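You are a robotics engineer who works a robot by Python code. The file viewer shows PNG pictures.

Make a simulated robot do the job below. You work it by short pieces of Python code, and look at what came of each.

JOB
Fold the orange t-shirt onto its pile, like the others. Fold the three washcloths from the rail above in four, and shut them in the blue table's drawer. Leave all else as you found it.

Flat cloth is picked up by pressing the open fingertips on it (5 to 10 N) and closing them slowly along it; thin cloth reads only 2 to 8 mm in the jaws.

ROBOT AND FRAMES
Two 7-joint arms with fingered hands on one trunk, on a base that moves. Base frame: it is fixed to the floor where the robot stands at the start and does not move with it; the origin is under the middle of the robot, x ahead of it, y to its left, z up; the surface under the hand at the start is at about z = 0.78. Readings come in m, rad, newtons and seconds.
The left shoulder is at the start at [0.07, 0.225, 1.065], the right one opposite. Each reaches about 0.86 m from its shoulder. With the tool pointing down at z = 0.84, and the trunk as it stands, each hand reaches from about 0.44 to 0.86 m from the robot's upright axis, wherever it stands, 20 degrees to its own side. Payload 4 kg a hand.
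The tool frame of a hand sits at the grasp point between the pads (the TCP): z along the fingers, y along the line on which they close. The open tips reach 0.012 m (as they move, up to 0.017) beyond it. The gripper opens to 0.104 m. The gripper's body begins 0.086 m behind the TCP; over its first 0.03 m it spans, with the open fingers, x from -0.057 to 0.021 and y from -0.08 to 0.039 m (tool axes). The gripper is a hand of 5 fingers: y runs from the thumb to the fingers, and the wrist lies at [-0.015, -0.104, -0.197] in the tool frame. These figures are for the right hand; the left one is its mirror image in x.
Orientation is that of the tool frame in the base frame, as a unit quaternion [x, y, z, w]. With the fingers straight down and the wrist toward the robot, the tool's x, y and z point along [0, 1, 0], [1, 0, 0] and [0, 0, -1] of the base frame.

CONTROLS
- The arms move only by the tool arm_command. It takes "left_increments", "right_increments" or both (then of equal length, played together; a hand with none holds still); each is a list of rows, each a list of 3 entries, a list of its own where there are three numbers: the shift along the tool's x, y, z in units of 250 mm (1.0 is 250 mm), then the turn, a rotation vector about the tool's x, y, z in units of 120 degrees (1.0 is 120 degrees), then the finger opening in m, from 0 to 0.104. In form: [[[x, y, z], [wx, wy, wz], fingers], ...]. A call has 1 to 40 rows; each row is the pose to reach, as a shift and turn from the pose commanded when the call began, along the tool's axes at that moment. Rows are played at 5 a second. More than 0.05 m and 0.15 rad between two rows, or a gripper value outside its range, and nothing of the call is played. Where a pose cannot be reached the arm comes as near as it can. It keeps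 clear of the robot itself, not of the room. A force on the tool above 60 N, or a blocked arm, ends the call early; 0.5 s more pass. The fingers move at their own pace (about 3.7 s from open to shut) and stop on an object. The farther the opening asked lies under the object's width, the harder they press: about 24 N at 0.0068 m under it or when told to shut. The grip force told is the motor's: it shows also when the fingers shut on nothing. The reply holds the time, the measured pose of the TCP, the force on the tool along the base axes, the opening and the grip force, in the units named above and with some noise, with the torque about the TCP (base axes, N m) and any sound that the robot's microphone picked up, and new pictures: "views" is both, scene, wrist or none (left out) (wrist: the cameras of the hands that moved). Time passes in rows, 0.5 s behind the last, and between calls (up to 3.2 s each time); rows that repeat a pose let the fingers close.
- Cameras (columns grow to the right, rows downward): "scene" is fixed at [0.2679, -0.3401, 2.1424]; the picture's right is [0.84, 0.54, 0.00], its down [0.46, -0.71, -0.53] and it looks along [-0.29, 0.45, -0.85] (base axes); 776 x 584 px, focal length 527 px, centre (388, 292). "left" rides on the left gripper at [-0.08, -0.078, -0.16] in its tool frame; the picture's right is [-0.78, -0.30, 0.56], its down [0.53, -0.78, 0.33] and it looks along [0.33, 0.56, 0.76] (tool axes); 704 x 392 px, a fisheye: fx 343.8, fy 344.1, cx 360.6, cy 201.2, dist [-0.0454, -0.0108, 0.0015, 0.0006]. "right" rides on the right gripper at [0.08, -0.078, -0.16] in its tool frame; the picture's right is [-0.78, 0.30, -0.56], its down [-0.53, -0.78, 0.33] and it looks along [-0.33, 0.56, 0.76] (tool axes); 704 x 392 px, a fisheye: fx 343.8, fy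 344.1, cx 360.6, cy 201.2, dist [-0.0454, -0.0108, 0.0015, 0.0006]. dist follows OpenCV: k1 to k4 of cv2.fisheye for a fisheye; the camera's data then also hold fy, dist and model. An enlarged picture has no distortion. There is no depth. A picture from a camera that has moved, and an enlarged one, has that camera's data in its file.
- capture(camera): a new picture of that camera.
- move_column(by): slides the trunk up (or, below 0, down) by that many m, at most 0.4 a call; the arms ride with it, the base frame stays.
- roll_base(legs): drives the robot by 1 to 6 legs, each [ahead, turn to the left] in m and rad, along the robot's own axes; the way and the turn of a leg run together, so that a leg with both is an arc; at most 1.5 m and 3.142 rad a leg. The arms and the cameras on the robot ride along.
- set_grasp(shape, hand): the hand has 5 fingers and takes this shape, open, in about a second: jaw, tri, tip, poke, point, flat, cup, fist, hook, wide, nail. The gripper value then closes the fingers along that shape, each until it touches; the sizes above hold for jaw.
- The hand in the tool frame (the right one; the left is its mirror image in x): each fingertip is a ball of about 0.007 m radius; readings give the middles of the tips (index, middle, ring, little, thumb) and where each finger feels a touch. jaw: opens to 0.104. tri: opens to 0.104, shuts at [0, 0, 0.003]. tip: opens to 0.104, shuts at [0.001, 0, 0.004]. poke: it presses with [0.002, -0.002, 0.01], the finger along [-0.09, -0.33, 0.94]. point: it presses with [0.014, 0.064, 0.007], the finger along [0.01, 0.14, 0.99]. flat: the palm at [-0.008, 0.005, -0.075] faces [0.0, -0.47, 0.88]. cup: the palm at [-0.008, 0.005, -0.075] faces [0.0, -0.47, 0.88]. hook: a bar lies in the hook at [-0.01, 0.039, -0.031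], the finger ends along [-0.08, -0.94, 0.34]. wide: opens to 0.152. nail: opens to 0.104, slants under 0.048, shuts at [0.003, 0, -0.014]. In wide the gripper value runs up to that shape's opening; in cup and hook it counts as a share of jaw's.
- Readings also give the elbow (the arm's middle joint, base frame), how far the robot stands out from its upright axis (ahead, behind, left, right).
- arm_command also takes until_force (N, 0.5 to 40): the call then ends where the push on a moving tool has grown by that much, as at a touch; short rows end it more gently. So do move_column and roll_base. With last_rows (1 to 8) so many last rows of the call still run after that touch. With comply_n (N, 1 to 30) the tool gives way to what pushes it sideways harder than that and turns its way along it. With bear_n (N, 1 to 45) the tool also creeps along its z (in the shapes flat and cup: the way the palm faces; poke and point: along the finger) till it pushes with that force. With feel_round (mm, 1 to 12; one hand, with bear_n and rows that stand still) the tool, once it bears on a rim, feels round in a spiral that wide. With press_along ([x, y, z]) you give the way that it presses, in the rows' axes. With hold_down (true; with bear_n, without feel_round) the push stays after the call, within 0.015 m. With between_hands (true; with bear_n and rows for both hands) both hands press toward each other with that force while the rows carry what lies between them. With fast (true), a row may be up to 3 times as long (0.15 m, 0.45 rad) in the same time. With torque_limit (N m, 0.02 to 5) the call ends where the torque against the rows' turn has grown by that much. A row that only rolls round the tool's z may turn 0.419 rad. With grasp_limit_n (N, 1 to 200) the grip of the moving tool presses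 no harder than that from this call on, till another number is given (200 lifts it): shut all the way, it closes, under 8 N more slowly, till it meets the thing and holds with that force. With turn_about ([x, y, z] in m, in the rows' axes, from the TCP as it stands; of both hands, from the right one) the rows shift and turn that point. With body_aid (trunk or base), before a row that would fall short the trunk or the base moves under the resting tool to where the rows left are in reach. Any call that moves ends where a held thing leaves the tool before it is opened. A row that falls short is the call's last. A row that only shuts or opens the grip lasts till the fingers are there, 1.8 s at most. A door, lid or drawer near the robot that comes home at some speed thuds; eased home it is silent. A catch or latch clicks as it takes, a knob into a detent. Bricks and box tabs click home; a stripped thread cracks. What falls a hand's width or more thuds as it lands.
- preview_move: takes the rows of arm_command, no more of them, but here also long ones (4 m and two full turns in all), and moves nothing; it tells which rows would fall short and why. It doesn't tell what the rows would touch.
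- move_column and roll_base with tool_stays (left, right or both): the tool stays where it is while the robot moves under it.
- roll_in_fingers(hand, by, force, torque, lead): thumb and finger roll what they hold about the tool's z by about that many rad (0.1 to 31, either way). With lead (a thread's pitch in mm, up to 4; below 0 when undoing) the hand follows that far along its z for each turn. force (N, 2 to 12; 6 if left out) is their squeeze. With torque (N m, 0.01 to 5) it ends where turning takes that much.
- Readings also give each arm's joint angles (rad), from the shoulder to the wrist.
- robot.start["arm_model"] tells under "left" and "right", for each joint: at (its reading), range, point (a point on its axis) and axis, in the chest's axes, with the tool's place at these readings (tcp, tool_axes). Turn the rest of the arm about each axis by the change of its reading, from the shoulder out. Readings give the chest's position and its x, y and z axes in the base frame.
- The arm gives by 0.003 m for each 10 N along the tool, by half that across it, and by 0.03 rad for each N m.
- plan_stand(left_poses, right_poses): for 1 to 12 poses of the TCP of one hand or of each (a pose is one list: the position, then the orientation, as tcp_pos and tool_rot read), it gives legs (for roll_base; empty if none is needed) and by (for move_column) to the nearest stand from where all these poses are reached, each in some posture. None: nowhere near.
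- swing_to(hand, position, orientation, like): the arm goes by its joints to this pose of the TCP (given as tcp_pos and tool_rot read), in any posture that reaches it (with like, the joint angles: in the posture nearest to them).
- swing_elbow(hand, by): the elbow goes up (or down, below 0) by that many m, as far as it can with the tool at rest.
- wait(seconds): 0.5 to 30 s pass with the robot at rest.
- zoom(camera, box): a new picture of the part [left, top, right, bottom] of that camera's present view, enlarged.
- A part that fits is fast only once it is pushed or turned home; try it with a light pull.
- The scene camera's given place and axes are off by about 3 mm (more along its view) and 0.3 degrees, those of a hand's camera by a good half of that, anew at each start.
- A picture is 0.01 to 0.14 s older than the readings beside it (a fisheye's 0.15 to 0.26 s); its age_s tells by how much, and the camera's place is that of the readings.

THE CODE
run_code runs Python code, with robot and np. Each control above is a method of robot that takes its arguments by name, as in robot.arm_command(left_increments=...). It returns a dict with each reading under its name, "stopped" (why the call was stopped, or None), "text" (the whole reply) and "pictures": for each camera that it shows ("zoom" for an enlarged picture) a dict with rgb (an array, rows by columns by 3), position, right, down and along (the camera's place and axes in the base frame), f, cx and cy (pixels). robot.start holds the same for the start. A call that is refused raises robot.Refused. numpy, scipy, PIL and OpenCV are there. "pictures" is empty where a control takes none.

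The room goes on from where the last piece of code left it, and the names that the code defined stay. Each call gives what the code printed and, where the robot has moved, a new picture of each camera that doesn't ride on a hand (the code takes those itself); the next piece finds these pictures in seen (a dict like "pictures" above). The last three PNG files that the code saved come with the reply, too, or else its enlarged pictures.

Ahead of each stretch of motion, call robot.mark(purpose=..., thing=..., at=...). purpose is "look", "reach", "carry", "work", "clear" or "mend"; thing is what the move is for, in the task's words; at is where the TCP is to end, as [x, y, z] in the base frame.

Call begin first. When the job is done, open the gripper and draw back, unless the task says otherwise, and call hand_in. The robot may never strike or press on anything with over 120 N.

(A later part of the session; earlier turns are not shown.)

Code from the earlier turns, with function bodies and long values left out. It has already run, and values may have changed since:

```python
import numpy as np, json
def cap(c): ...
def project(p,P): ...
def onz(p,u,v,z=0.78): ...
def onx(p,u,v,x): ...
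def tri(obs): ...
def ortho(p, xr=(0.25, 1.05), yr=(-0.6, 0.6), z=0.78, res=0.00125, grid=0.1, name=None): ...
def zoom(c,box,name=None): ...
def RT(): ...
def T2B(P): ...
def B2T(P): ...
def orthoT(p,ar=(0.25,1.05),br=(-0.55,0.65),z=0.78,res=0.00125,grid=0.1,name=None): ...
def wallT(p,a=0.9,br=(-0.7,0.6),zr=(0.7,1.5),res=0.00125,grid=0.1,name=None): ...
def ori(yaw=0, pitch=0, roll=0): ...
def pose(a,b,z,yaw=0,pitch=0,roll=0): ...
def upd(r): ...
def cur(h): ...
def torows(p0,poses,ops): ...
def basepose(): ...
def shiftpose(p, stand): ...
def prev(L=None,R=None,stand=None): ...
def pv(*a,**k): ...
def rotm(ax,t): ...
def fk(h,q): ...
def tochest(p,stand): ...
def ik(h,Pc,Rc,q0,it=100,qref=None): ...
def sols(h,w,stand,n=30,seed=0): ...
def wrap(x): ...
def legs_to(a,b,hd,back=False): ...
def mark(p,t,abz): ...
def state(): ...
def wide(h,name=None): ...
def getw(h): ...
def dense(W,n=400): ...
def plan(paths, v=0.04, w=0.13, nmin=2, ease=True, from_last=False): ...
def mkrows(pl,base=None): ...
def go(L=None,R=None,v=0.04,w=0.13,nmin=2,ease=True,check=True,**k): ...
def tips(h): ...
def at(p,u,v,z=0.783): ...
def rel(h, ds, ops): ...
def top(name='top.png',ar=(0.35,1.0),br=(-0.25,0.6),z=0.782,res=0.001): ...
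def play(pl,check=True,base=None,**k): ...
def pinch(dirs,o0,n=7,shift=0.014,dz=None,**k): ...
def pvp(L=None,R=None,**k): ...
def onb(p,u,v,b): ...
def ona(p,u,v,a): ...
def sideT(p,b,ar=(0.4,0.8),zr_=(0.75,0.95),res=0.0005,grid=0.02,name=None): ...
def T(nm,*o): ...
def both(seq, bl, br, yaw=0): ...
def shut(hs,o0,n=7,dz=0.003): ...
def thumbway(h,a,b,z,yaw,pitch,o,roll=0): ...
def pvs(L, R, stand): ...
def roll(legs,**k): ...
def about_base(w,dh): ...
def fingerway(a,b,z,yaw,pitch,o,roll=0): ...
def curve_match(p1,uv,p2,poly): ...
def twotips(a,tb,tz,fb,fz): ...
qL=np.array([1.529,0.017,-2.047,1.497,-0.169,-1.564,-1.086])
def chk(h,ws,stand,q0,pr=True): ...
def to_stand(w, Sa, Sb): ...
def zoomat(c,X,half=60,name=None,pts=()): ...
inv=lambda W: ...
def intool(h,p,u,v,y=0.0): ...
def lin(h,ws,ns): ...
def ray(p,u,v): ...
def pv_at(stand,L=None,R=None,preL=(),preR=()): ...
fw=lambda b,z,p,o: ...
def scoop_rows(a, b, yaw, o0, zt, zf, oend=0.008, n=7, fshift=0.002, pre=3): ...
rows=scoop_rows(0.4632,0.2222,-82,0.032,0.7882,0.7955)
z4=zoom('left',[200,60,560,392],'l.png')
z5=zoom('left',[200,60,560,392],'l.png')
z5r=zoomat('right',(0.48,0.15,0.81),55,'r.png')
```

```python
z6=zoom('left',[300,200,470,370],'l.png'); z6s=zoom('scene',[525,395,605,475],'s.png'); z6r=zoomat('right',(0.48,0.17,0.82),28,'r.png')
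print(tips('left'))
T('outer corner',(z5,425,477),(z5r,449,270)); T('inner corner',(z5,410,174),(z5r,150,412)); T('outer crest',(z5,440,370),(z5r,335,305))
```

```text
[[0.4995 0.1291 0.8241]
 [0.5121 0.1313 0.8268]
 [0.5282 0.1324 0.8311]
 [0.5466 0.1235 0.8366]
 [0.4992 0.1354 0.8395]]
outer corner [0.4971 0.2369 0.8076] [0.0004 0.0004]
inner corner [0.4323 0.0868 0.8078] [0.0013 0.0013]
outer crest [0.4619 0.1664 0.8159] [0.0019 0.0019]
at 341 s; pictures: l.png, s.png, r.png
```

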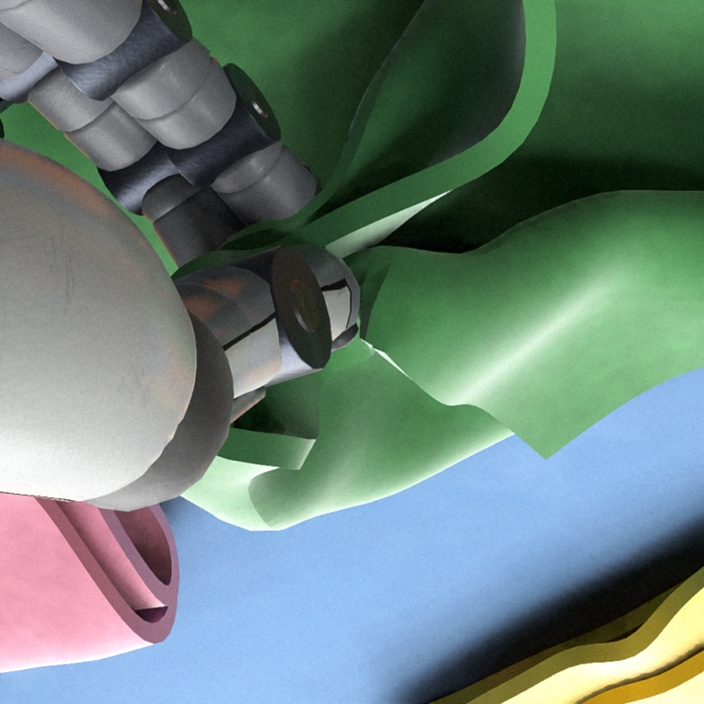

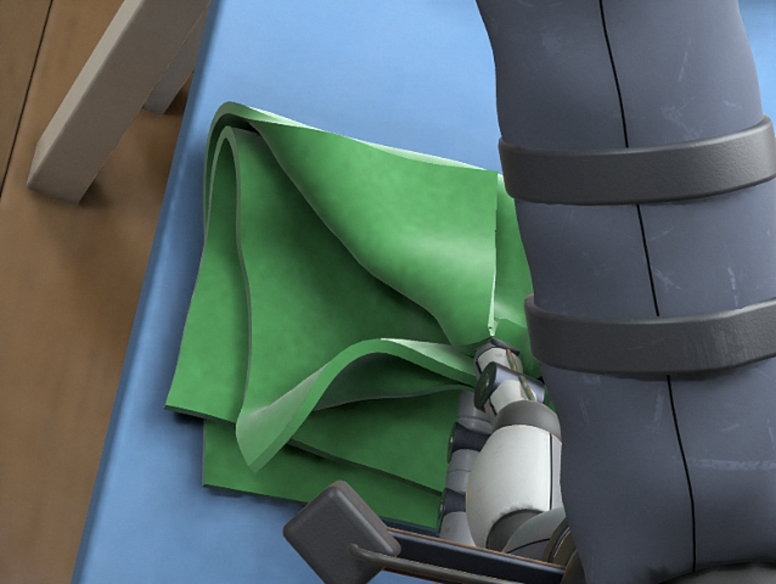

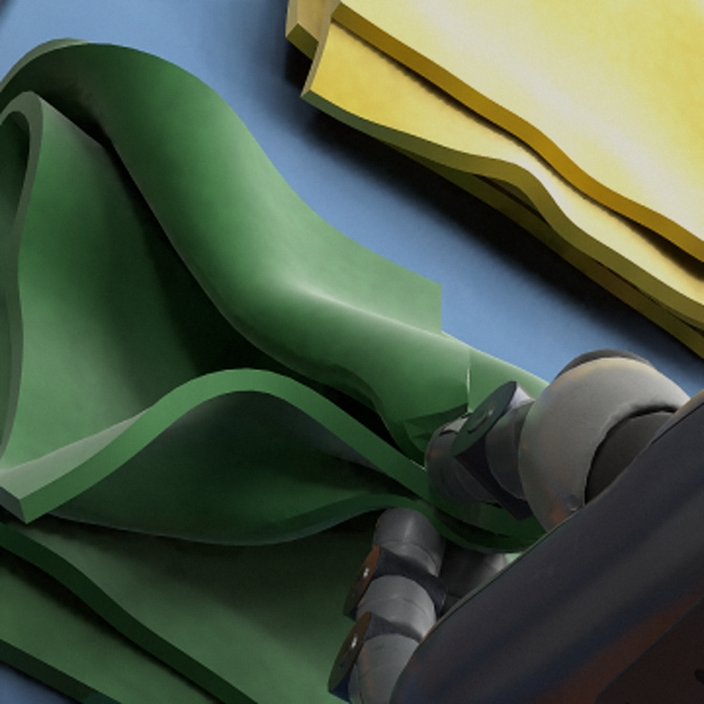

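```python
mark('clear','green washcloth',(0.505,0.09,0.84))
rows=lin('left',[(0.502,0.122,0.822,-83,-56,0,0),(0.502,0.121,0.826,-83,-54,0,0.02),(0.505,0.094,0.826,-83,-46,0,0.022),(0.506,0.088,0.842,-83,-36,0,0.022)],[2,4,4,2])
play({'left':rows}); state()
z7=zoom('left',[200,60,560,392],'l.png'); z7r=zoomat('right',(0.48,0.15,0.81),55,'r.png'); z7s=zoom('scene',[525,395,605,475],'s.png')
```

```text
left abz [0.5055 0.088  0.8406] y [ 0.09 -0.8  -0.59] z [-0.07  0.59 -0.81] open 0.0205 grip 0.1 F [-2.6  0.3  0.9] q [1.576, 0.161, -1.796, 1.464, 1.607, -1.337, -0.396] elbow [0.36 0.31 1.13]
right abz [ 0.4708 -0.2197  0.9495] y [0.08 0.99 0.09] z [ 0.01  0.09 -1.  ] open 0.0291 grip 0.1 F [-0.4  0.4  1.8] q [1.648, 1.588, -1.628, 2.162, 2.084, -1.03, -0.81] elbow [ 0.25 -0.55  1.13]
base [ 0.032 -0.035 13.81 ] chest z 1.1317 stopped None t 344.8
at 345 s; pictures: scene, l.png, r.png, s.png
```

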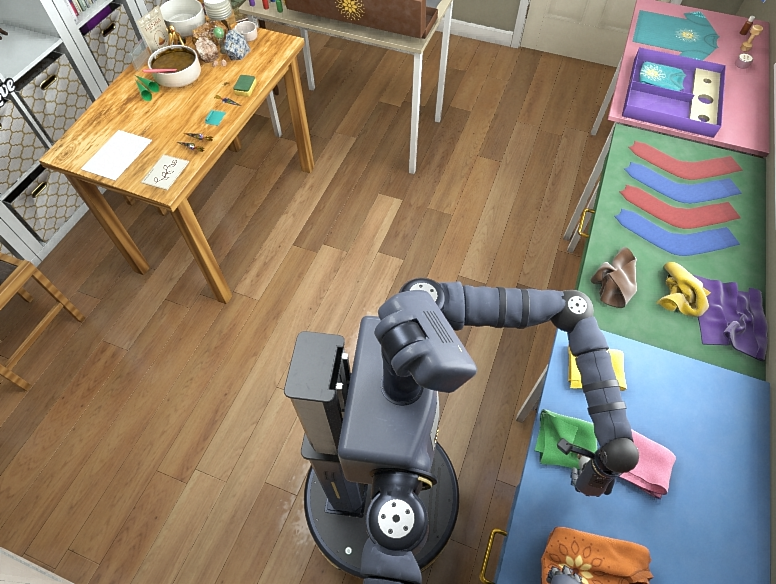

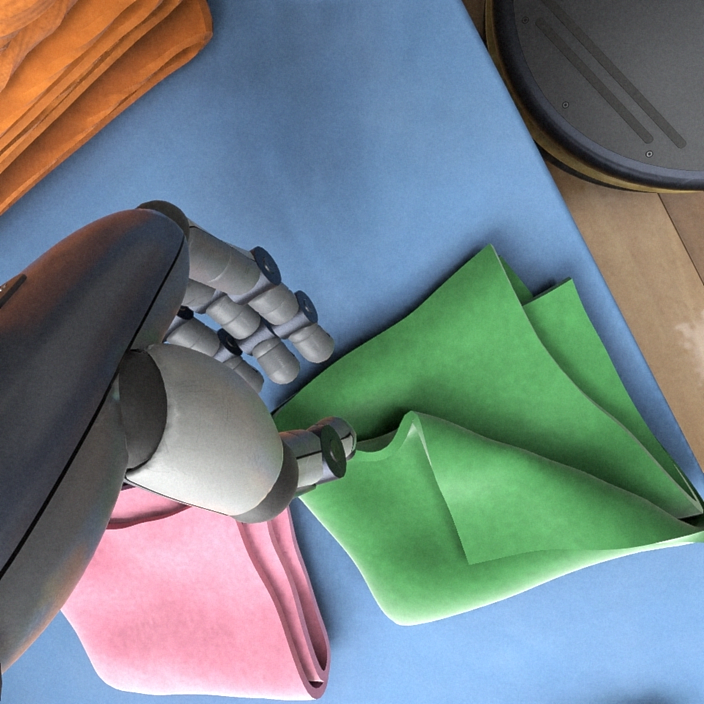

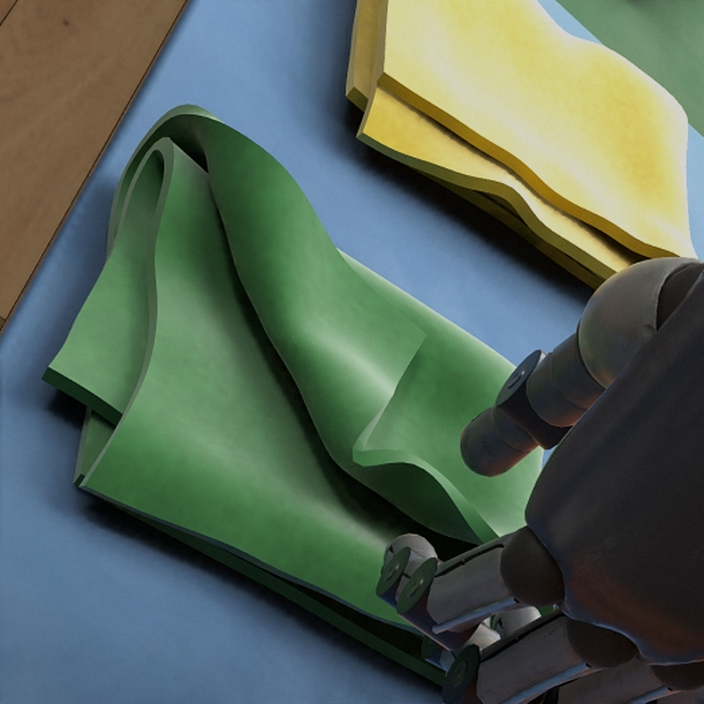

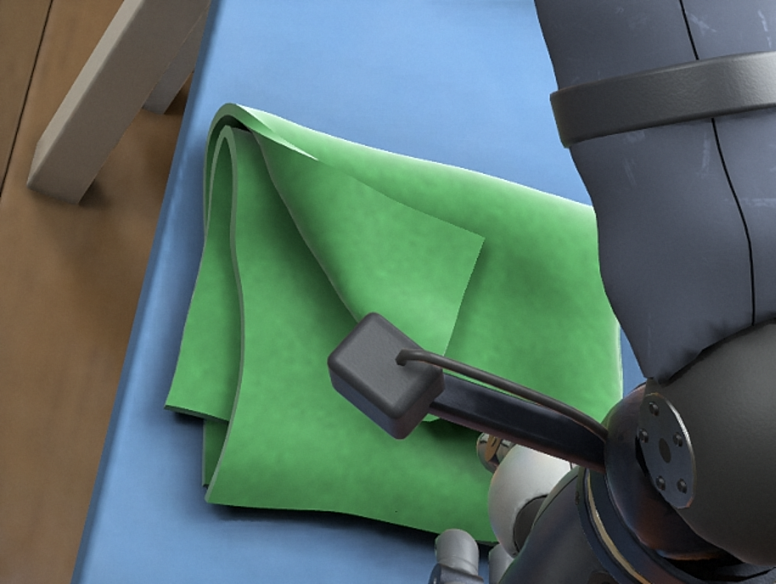

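```python
T('corner',(z7,471,565),(z7r,424,335),(z7s,486,238))
T('crease end',(z7,413,412),(z7r,355,455))
T('inner corner',(z7,492,243),(z7r,78,484),(z7s,208,502))
T('fold near top',(z7r,195,106),(z7s,233,104))
print(at(z7,405,625,0.80),at(z7,560,577,0.80),at(z7,300,500,0.80))
for yaw,p_ in((-140,25),(-130,25),(-120,20)):
    print(yaw,pvp(L=[(0.51,0.14,0.88,-105,-10,0,0.04),thumbway('left',0.515,0.222,0.83,yaw,p_,0.05),thumbway('left',0.51,0.217,0.804,yaw,p_,0.05),thumbway('left',0.40,0.12,0.815,yaw,p_,0.05)]))
```

```text
corner [0.4938 0.1882 0.8148] [0.0052 0.0018 0.0051]
crease end [0.485  0.1247 0.8085] [0.0008 0.0008]
inner corner [0.4271 0.0731 0.7869] [0.0044 0.0015 0.0056]
fold near top [0.4049 0.2002 0.8166] [0.0009 0.0009]
[0.5403 0.2253 0.8   ] [0.4628 0.2203 0.8   ] [0.5582 0.1485 0.8   ]
-140 (18, 'every row is in reach')
-130 (17, 'every row is in reach')
-120 (16, 'every row is in reach')
at 345 s; pictures: scene
```

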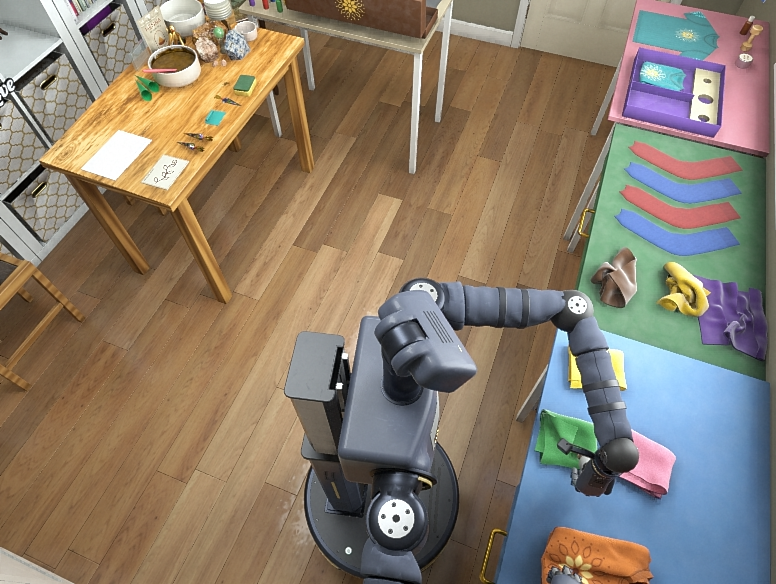

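```python
C=T('corner',(z7,471,565),(z7r,424,335))
mark('mend','green washcloth',(0.49,0.19,0.84))
w=thumbway('left',C[0]+0.020,C[1]+0.017,0.835,-138,22,0.05)
go(L=[(0.503,0.125,0.875,-100,-12,0,0.035),w],v=0.035); state(); print(tips('left'))
z8=zoom('left',[250,130,510,390],'l.png'); z8r=zoomat('right',(0.48,0.17,0.81),40,'r.png')
```

```text
corner [0.495  0.2001 0.8059] [0.0007 0.0007]
left abz [0.4942 0.1978 0.8502] y [-0.69 -0.62  0.38] z [-0.28 -0.26 -0.93] open 0.049 grip 0.1 F [-0.4 -1.5  1.5] q [1.299, 0.302, -1.454, 0.771, 2.241, -1.981, -2.061] elbow [0.33 0.35 1.05]
right abz [ 0.471  -0.2197  0.9495] y [0.08 0.99 0.09] z [ 0.01  0.09 -1.  ] open 0.0291 grip 0.1 F [0.1 0.5 1.2] q [1.646, 1.588, -1.63, 2.162, 2.082, -1.028, -0.812] elbow [ 0.25 -0.55  1.13]
base [ 0.032 -0.035 13.81 ] chest z 1.1325 stopped None t 347.7
[[0.4672 0.1811 0.859 ]
 [0.4784 0.169  0.8584]
 [0.4901 0.1565 0.8613]
 [0.5023 0.1474 0.8744]
 [0.5158 0.2173 0.8348]]
at 348 s; pictures: scene, l.png, r.png
```

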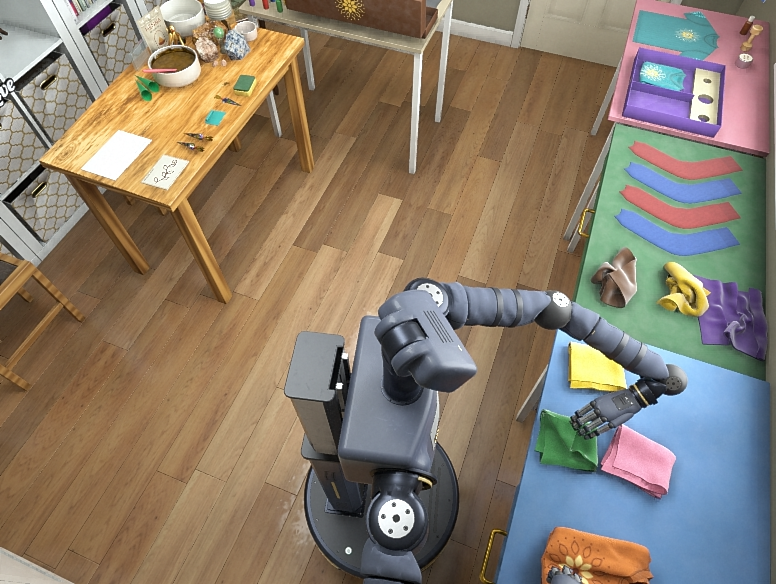

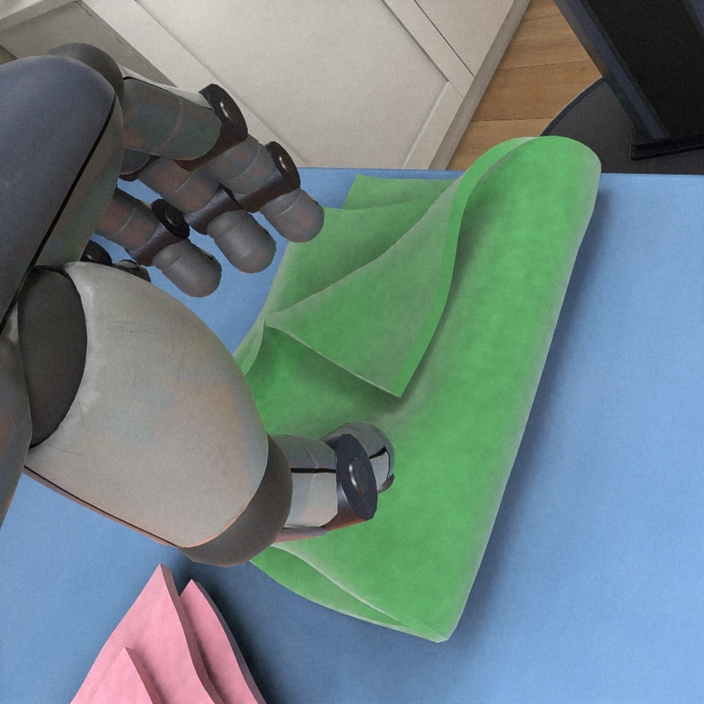

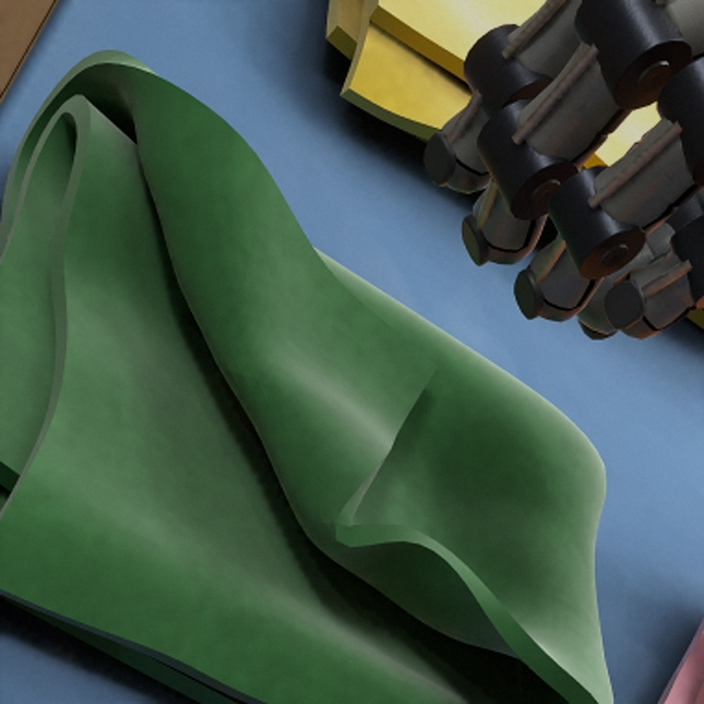

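```python
C=T('corner',(z8,401,397),(z8r,437,366),(z7,471,565))
u=np.array([-0.77,-0.64]); tw=lambda s,z,p=22,o=0.05: thumbway('left',C[0]+u[0]*s,C[1]+u[1]*s,z,-138,p,o)
mark('mend','green washcloth',tw(0.03,0.808)[:3])
go(L=[tw(-0.02,0.808,21),tw(-0.012,0.8035,21),tw(0.006,0.8035),tw(0.03,0.809)],v=0.008); state()
z9=zoom('left',[250,130,510,390],'l.png'); z9r=zoomat('right',(0.47,0.16,0.81),45,'r.png')
```

```text
corner [0.4946 0.1983 0.808 ] [0.0004 0.0013 0.001 ]
left abz [0.4498 0.1602 0.8234] y [-0.69 -0.62  0.37] z [-0.28 -0.25 -0.93] open 0.0493 grip 0.0 F [ 0.1  0.1 -0.4] q [1.218, 0.405, -1.463, 1.094, 2.248, -1.798, -1.927] elbow [0.3  0.38 1.03]
right abz [ 0.4708 -0.2196  0.9496] y [0.08 0.99 0.09] z [ 0.01  0.09 -1.  ] open 0.0291 grip 0.0 F [0.  0.5 1.3] q [1.646, 1.588, -1.63, 2.162, 2.082, -1.028, -0.812] elbow [ 0.25 -0.55  1.13]
base [ 0.032 -0.035 13.81 ] chest z 1.1324 stopped None t 350.7
at 351 s; pictures: scene, l.png, r.png
```

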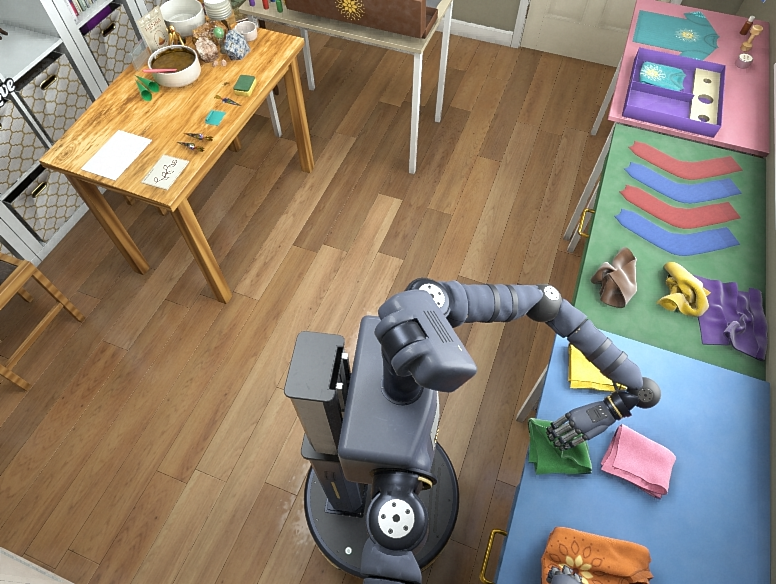

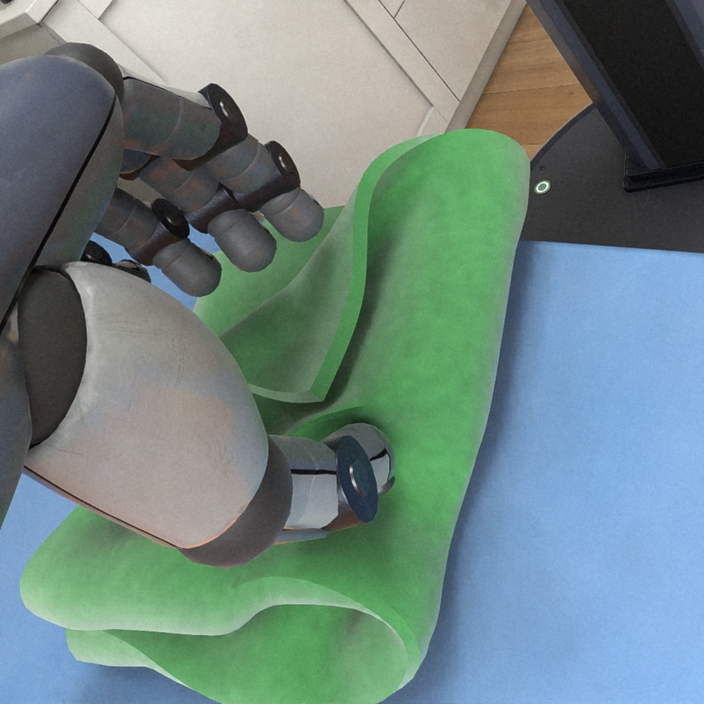

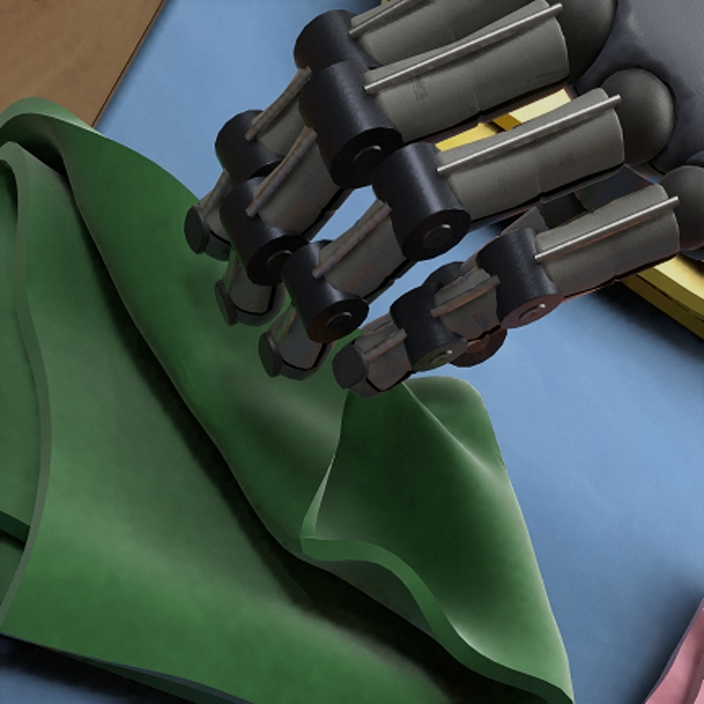

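```python
for z in (0.805,0.81,0.815,0.82): print(z,at(z9,325,401,z),at(z9r,348,398,z))
T('crease end',(z9r,303,548),(z9r,303,548)) if False else None
print(at(z9r,303,548,0.81),at(z9r,35,100,0.815),at(z9,480,130,0.815))
print(tips('left'))
zs=zoom('scene',[515,405,605,485],'s.png')
```

```text
0.805 [0.4634 0.1595 0.805 ] [0.4693 0.1602 0.805 ]
0.81 [0.4645 0.1648 0.81  ] [0.4678 0.1523 0.81  ]
0.815 [0.4656 0.1702 0.815 ] [0.4663 0.1445 0.815 ]
0.82 [0.4667 0.1756 0.82  ] [0.4649 0.1367 0.82  ]
[0.47   0.0956 0.81  ] [0.3779 0.1612 0.815 ] [0.3821 0.1773 0.815 ]
[[0.4228 0.1434 0.8321]
 [0.4341 0.1314 0.8314]
 [0.4458 0.1188 0.8342]
 [0.458  0.1097 0.8473]
 [0.4715 0.1798 0.8081]]
at 351 s; pictures: s.png
```

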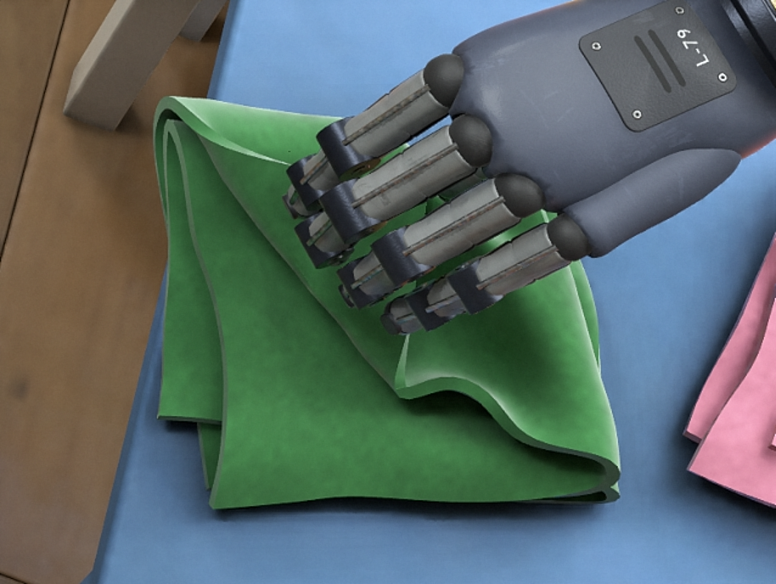

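```python
w1=thumbway('left',0.475,0.178,0.816,-132,6,0.034)
w2=fingerway(0.4455,0.1425,0.8065,-130,-6,0.032)
mark('mend','green washcloth',w2[:3])
go(L=[w1,w2],v=0.01,w=0.1); state(); print(tips('left'))
z9=zoom('left',[270,150,470,350],'l.png'); z9r=zoomat('right',(0.47,0.15,0.81),35,'r.png')
```

```text
left abz [0.4598 0.1599 0.8134] y [-0.64 -0.76 -0.1 ] z [ 0.06  0.08 -0.99] open 0.0223 grip 1.5 F [0.7 0.7 0.1] q [1.323, 0.524, -1.555, 1.518, 1.909, -1.436, -1.576] elbow [0.29 0.41 1.06]
right abz [ 0.4707 -0.2196  0.9496] y [0.08 0.99 0.09] z [ 0.01  0.09 -1.  ] open 0.0291 grip 0.1 F [0.8 0.4 0.7] q [1.644, 1.588, -1.632, 2.162, 2.082, -1.026, -0.813] elbow [ 0.25 -0.55  1.13]
base [ 0.032 -0.035 13.81 ] chest z 1.1334 stopped None t 352.6
[[0.4453 0.1527 0.8087]
 [0.4553 0.1385 0.8095]
 [0.4718 0.1315 0.8117]
 [0.4823 0.1191 0.8237]
 [0.4679 0.1697 0.8135]]
at 353 s; pictures: scene, l.png, r.png
```

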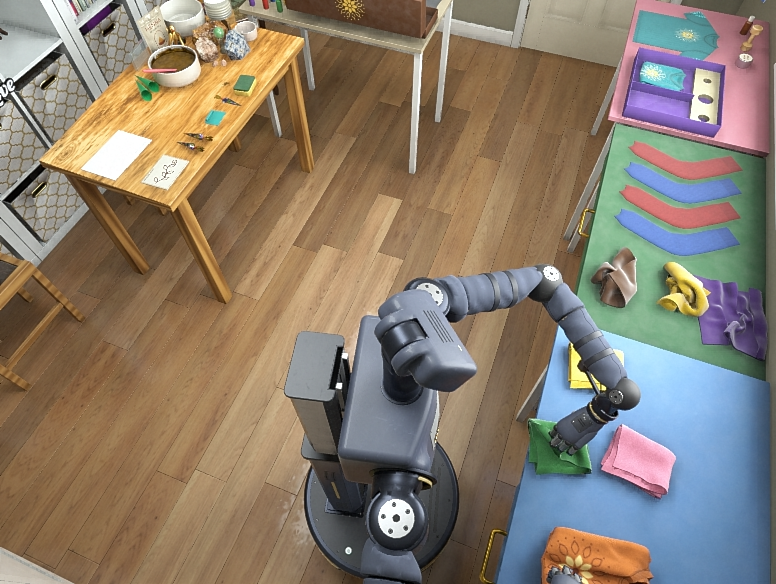

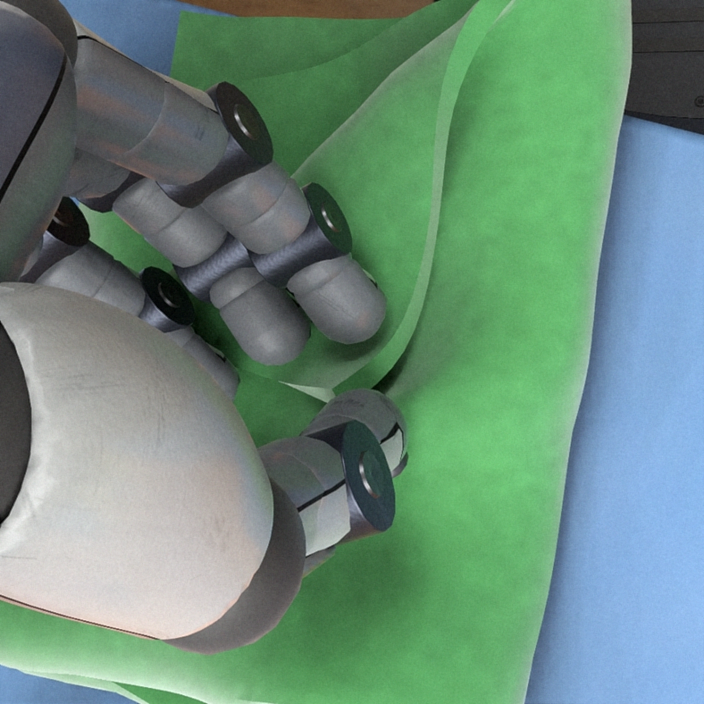

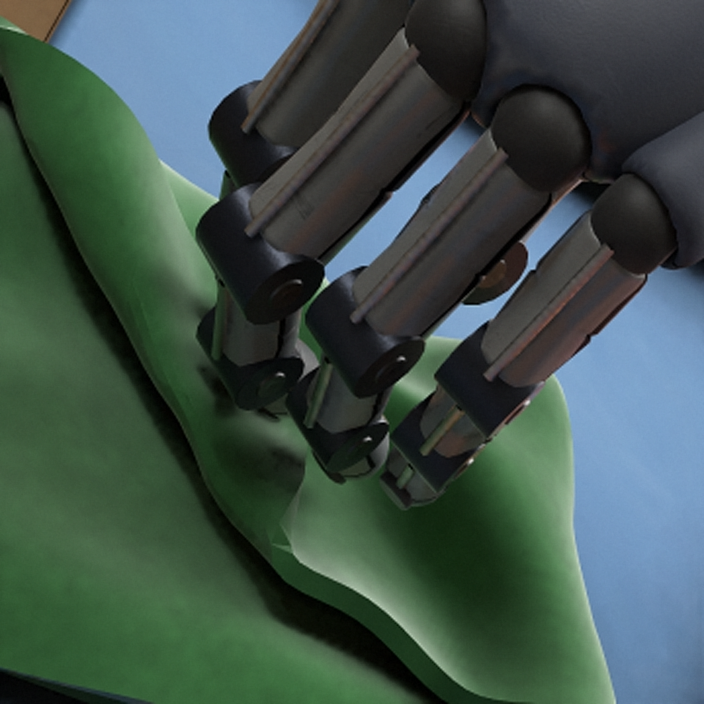

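```python
w0=getw('left'); print(w0)
rows=[]
for o,p_,dz,ds in((0.022,0,0,0),(0.016,4,-0.001,0.002),(0.010,6,-0.001,0.004),(0.005,6,-0.001,0.005),(0,6,0,0.005),(0,6,0.001,0.005),(0,6,0.001,0.005)):
    rows.append((0.4598-0.64*ds,0.1599-0.76*ds,0.8122+dz,-130,p_,0,o))
mark('mend','green washcloth',rows[-1][:3])
play({'left':np.array(rows)},check=False); state(); print(tips('left'))
z9=zoom('left',[270,150,470,350],'l.png')
```

```text
[   0.45977161    0.15987695    0.8134     -130.03171803   -5.78142611   -0.05605901    0.032     ]
left abz [0.4569 0.1557 0.8123] y [-0.64 -0.76  0.11] z [-0.07 -0.08 -0.99] open 0.0081 grip 24.1 F [-0.   0.8 -0.4] q [1.255, 0.504, -1.492, 1.37, 2.063, -1.525, -1.709] elbow [0.29 0.41 1.04]
right abz [ 0.4707 -0.2196  0.9496] y [0.08 0.99 0.09] z [ 0.01  0.09 -1.  ] open 0.0291 grip 0.1 F [0.5 0.4 1.6] q [1.644, 1.588, -1.632, 2.162, 2.082, -1.026, -0.813] elbow [ 0.25 -0.55  1.13]
base [ 0.032 -0.035 13.81 ] chest z 1.1334 stopped None t 354.7
[[0.4434 0.1516 0.8109]
 [0.4595 0.1418 0.8121]
 [0.4728 0.131  0.8125]
 [0.4821 0.1209 0.8253]
 [0.454  0.1523 0.816 ]]
at 355 s; pictures: scene, l.png
```

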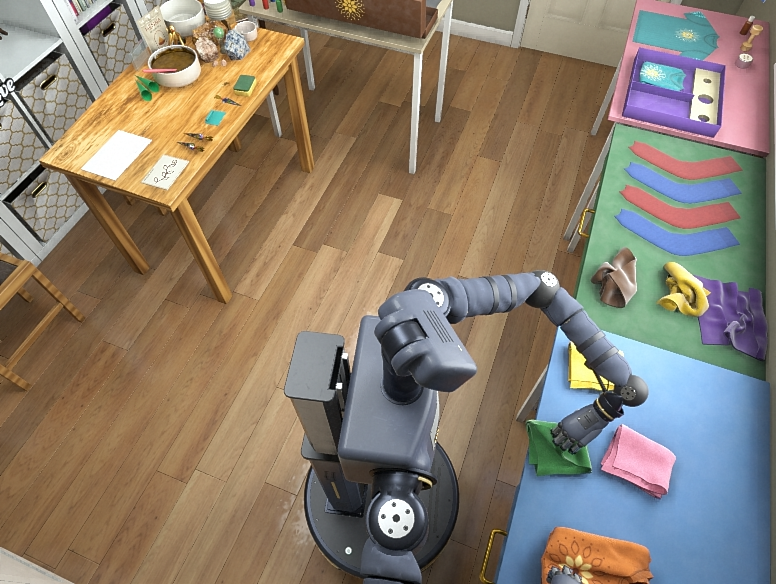

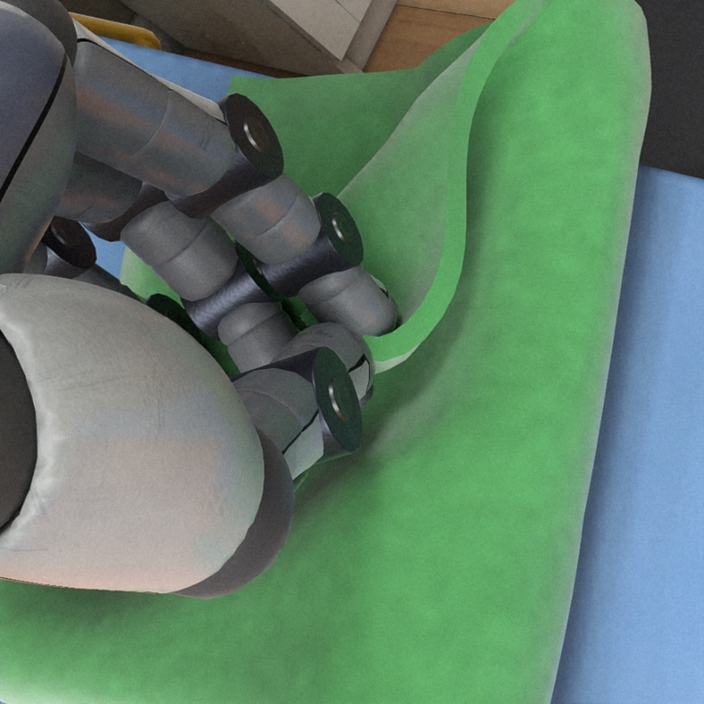

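```python
mark('mend','green washcloth',(0.425,0.115,0.848))
go(L=[(0.449,0.146,0.835,-130,-5,0,0),(0.428,0.12,0.85,-128,-24,0,0)],v=0.012,w=0.1); state()
z9=zoom('left',[230,110,510,390],'l.png'); z9r=zoomat('right',(0.45,0.13,0.81),45,'r.png')
```

```text
left abz [0.4282 0.1196 0.8504] y [-0.56 -0.72 -0.41] z [ 0.26  0.32 -0.91] open 0.0028 grip 23.7 F [0.5 1.4 1. ] q [1.489, 0.461, -1.66, 1.869, 1.658, -1.365, -1.087] elbow [0.31 0.4  1.11]
right abz [ 0.4707 -0.2197  0.9495] y [0.08 0.99 0.09] z [ 0.01  0.09 -1.  ] open 0.0291 grip 0.0 F [0.3 0.4 1.6] q [1.646, 1.588, -1.628, 2.162, 2.084, -1.03, -0.812] elbow [ 0.25 -0.55  1.13]
base [ 0.032 -0.035 13.81 ] chest z 1.1321 stopped None t 357.0
at 357 s; pictures: scene, l.png, r.png
```

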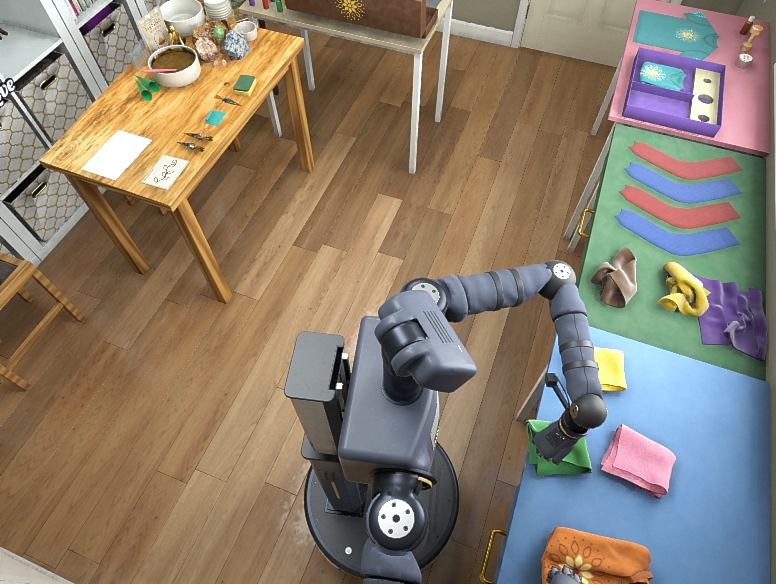

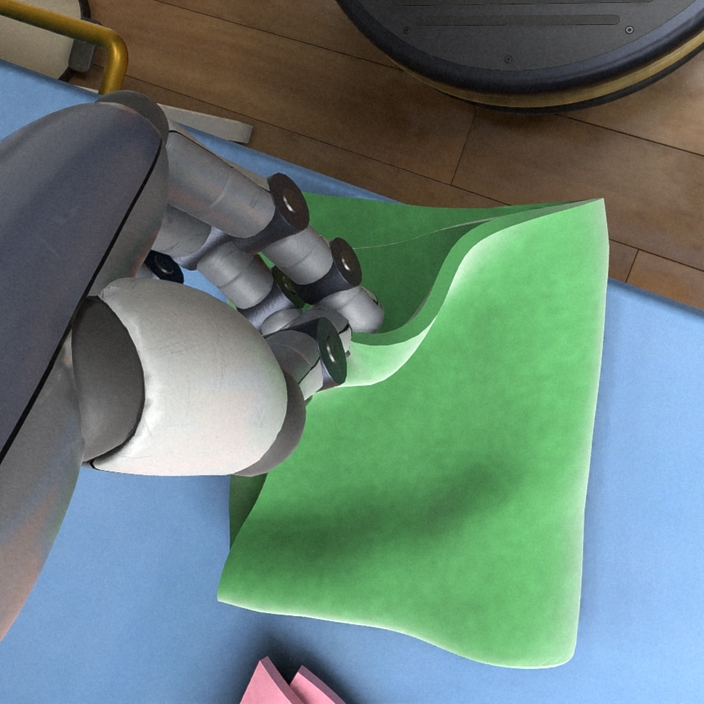

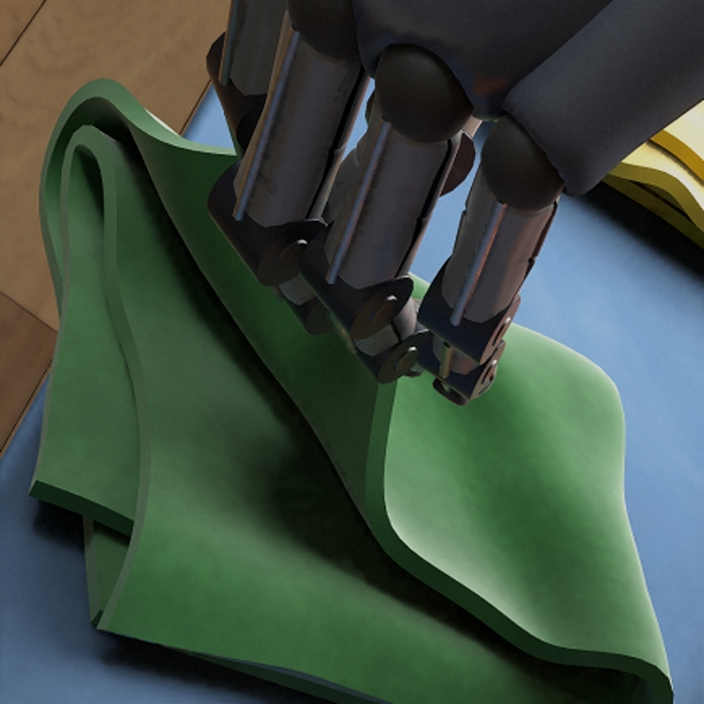

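```python
print(at(z9r,32,490,0.787),at(z9r,100,625,0.787))
go(L=[(0.418,0.098,0.84,-126,-35,0,0),(0.414,0.082,0.820,-124,-42,0,0)],v=0.012,w=0.1)
play({'left':lin('left',[(0.414,0.082,0.825,-124,-42,0,0.022),(0.409,0.074,0.828,-124,-42,0,0.024)],[4,2])}); state()
z9=zoom('left',[230,110,510,390],'l.png'); z9r=zoomat('right',(0.45,0.11,0.81),45,'r.png')
```

```text
[0.4004 0.063  0.787 ] [0.4241 0.0406 0.787 ]
left abz [0.4087 0.074  0.8285] y [-0.41 -0.62 -0.67] z [ 0.38  0.56 -0.74] open 0.0226 grip 0.0 F [-1.7  1.9 -0.2] q [1.511, 0.195, -1.792, 1.932, 1.375, -1.445, -0.641] elbow [0.35 0.32 1.11]
right abz [ 0.4707 -0.2198  0.9495] y [0.08 0.99 0.09] z [ 0.01  0.09 -1.  ] open 0.0291 grip 0.0 F [-0.6 -0.5  1.3] q [1.646, 1.588, -1.628, 2.162, 2.082, -1.03, -0.812] elbow [ 0.25 -0.55  1.13]
base [ 0.032 -0.035 13.81 ] chest z 1.1321 stopped None t 360.6
at 361 s; pictures: scene, l.png, r.png
```

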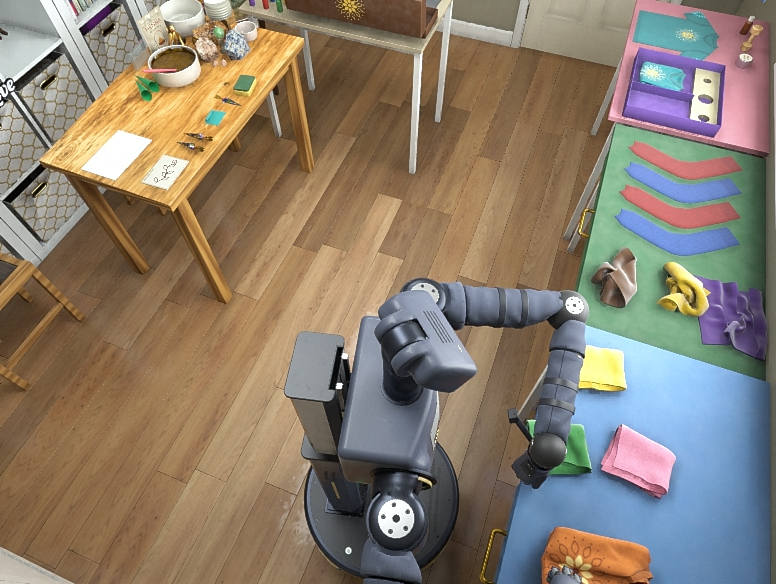

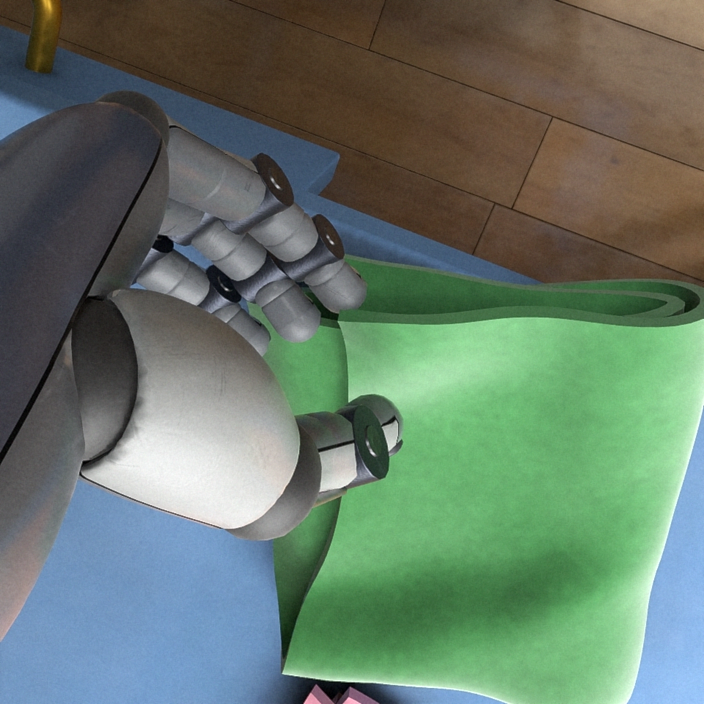

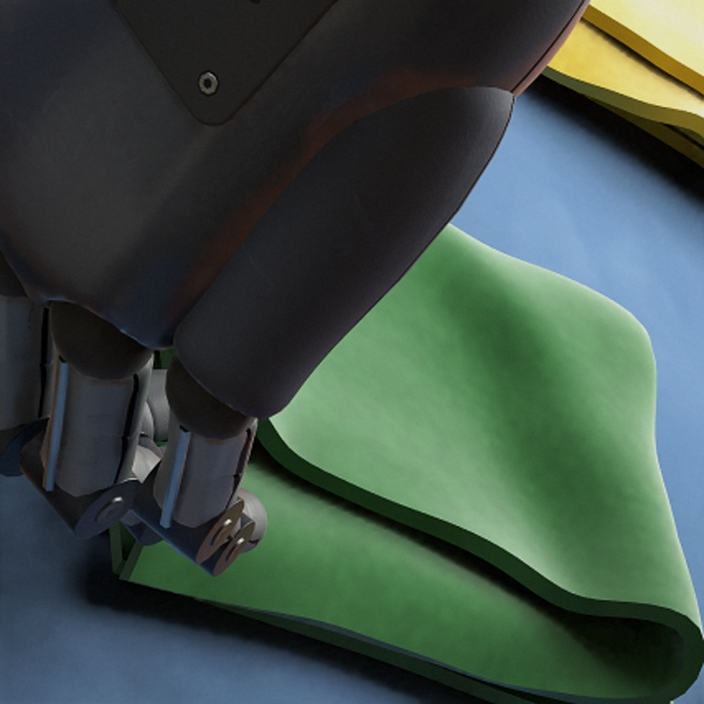

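```python
for q4 in (0.03,0.3,2.4,2.51):
    q=np.array(qL); q[3]=q4; P,Rm,pts,axs=fk('left',q); print(q4,np.linalg.norm(pts[5]-pts[1]).round(3),pts[0].round(3),pts[1].round(3),pts[2].round(3))
def wrist(h,w):
    P,R=pose(*w[:6]); return B2T(P+R.apply([0.015 if h=='left' else -0.015,-0.104,-0.197]))
def shoulder(h,S):
    c,s=np.cos(np.radians(S[2])),np.sin(np.radians(S[2])); y=0.225 if h=='left' else -0.225
    return np.array([S[0]+0.07*c-y*s,S[1]+0.07*s+y*c,1.0653+S[3]])
Lp={'G':(0.455,0.175,0.80,-80,22,0),'P':(0.675,0.215,0.80,-92,22,0),'Y':(0.51,0.435,0.80,-80,22,0),'c1':(0.36,0.05,0.93,-90,0,0),'c2':(0.30,-0.08,0.88,-90,0,0),'c3':(0.30,-0.13,0.82,-90,0,0),'D1':(0.29,-0.19,0.70,-90,15,0),'D2':(0.29,-0.04,0.70,-90,15,0)}
Rp={'H0':(0.369,-0.158,0.715,0,40,0),'H1':(0.12,-0.158,0.715,0,40,0)}
for S in ((0.032,-0.035,13.8,0.067),(0.032,-0.035,0,0.067),(0.032,-0.035,-10,0.067),(0.0,-0.035,-10,0.067),(0.0,-0.035,-15,0.0),(0.032,0.05,-10,0.067),(0.03,0.12,-15,0.067),(0.0,0.15,-20,0.067)):
    print(S,{k:round(float(np.linalg.norm(wrist('left',w)-shoulder('left',S))),2) for k,w in Lp.items()},{k:round(float(np.linalg.norm(wrist('right',w)-shoulder('right',S))),2) for k,w in Rp.items()})
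```

```text
0.03 0.641 [0.07  0.155 0.   ] [0.07  0.225 0.   ] [ 0.169  0.227 -0.004]
0.3 0.639 [0.07  0.155 0.   ] [0.07  0.225 0.   ] [ 0.169  0.227 -0.004]
2.4 0.27 [0.07  0.155 0.   ] [0.07  0.225 0.   ] [ 0.169  0.227 -0.004]
2.51 0.238 [0.07  0.155 0.   ] [0.07  0.225 0.   ] [ 0.169  0.227 -0.004]
(0.032, -0.035, 13.8, 0.067) {'G': 0.46, 'P': 0.7, 'Y': 0.63, 'c1': 0.33, 'c2': 0.33, 'c3': 0.37, 'D1': 0.44, 'D2': 0.38} {'H0': 0.34, 'H1': 0.42}
(0.032, -0.035, 0, 0.067) {'G': 0.42, 'P': 0.65, 'Y': 0.6, 'c1': 0.28, 'c2': 0.28, 'c3': 0.32, 'D1': 0.41, 'D2': 0.35} {'H0': 0.35, 'H1': 0.39}
(0.032, -0.035, -10, 0.067) {'G': 0.39, 'P': 0.62, 'Y': 0.59, 'c1': 0.24, 'c2': 0.24, 'c3': 0.29, 'D1': 0.38, 'D2': 0.32} {'H0': 0.36, 'H1': 0.38}
(0.0, -0.035, -10, 0.067) {'G': 0.42, 'P': 0.65, 'Y': 0.61, 'c1': 0.27, 'c2': 0.26, 'c3': 0.31, 'D1': 0.4, 'D2': 0.34} {'H0': 0.37, 'H1': 0.37}
(0.0, -0.035, -15, 0.0) {'G': 0.38, 'P': 0.62, 'Y': 0.59, 'c1': 0.26, 'c2': 0.24, 'c3': 0.27, 'D1': 0.34, 'D2': 0.28} {'H0': 0.32, 'H1': 0.3}
(0.032, 0.05, -10, 0.067) {'G': 0.36, 'P': 0.6, 'Y': 0.53, 'c1': 0.26, 'c2': 0.3, 'c3': 0.35, 'D1': 0.43, 'D2': 0.35} {'H0': 0.35, 'H1': 0.36}
(0.03, 0.12, -15, 0.067) {'G': 0.34, 'P': 0.58, 'Y': 0.48, 'c1': 0.27, 'c2': 0.34, 'c3': 0.4, 'D1': 0.47, 'D2': 0.37} {'H0': 0.36, 'H1': 0.36}
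(0.0, 0.15, -20, 0.067) {'G': 0.35, 'P': 0.59, 'Y': 0.48, 'c1': 0.3, 'c2': 0.36, 'c3': 0.42, 'D1': 0.49, 'D2': 0.39} {'H0': 0.39, 'H1': 0.35}
at 361 s; pictures: none, as the robot has not moved
```

```python
Sc=tuple(basepose())+(0.067,)
for stand in ((0.032,-0.035,-8),(0.02,-0.035,-11)):
    for p_ in (25,45):
        R=[(0.36,-0.30,0.88,40,20,0),(0.31,-0.17,0.77,0,p_,0),(0.369,-0.158,0.715,0,p_,0),(0.25,-0.158,0.715,0,p_,0),(0.18,-0.158,0.715,0,p_,0),(0.12,-0.158,0.715,0,p_,0)]
        print(stand,p_,'R',pv_at(stand,R=R))
    L=[(0.455,0.175,0.80,-80,22,0),(0.45,0.12,0.93,-88,0,0),(0.37,0.0,0.93,-90,0,0),(0.30,-0.15,0.91,-90,0,0),(0.29,-0.28,0.80,-90,0,0),(0.29,-0.19,0.70,-90,20,0),(0.29,-0.14,0.80,-90,0,0),(0.29,-0.04,0.70,-90,15,0),(0.30,-0.05,0.80,-90,0,0),(0.42,0.08,0.87,-90,0,0),(0.675,0.215,0.80,-92,22,0),(0.51,0.435,0.80,-80,22,0)]
    print(stand,'L',pv_at(stand,L=L,preL=[(0.43,0.12,0.88,-100,-10,0)]))
```

```text
(0.032, -0.035, -8) 25 R right hand would fall short: row 2, 3, 4, 5, 6 (row 2: joint 4 at its end (1 is at the shoulder); short by 0.163 m and 0.646 rad; another posture of the arm reaches the last pose; with body_aid the robot looks for a place from which the rows are in reach)
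(0.032, -0.035, -8) 45 R right hand would fall short: row 2, 3 (row 2: joint 4 at its end (1 is at the shoulder); short by 0.162 m and 0.75 rad; another posture of the arm reaches the last pose; with body_aid the robot looks for a place from which the rows are in reach)
(0.032, -0.035, -8) L every row is in reach
(0.02, -0.035, -11) 25 R right hand would fall short: row 2, 3 (row 2: joint 4 at its end (1 is at the shoulder); short by 0.142 m and 0.559 rad; another posture of the arm reaches the last pose; with body_aid the robot looks for a place from which the rows are in reach)
(0.02, -0.035, -11) 45 R right hand would fall short: row 2 (row 2: joint 4 at its end (1 is at the shoulder); short by 0.138 m and 0.628 rad; another posture of the arm reaches the last pose; with body_aid the robot looks for a place from which the rows are in reach)
(0.02, -0.035, -11) L every row is in reach
at 361 s; pictures: scene
```

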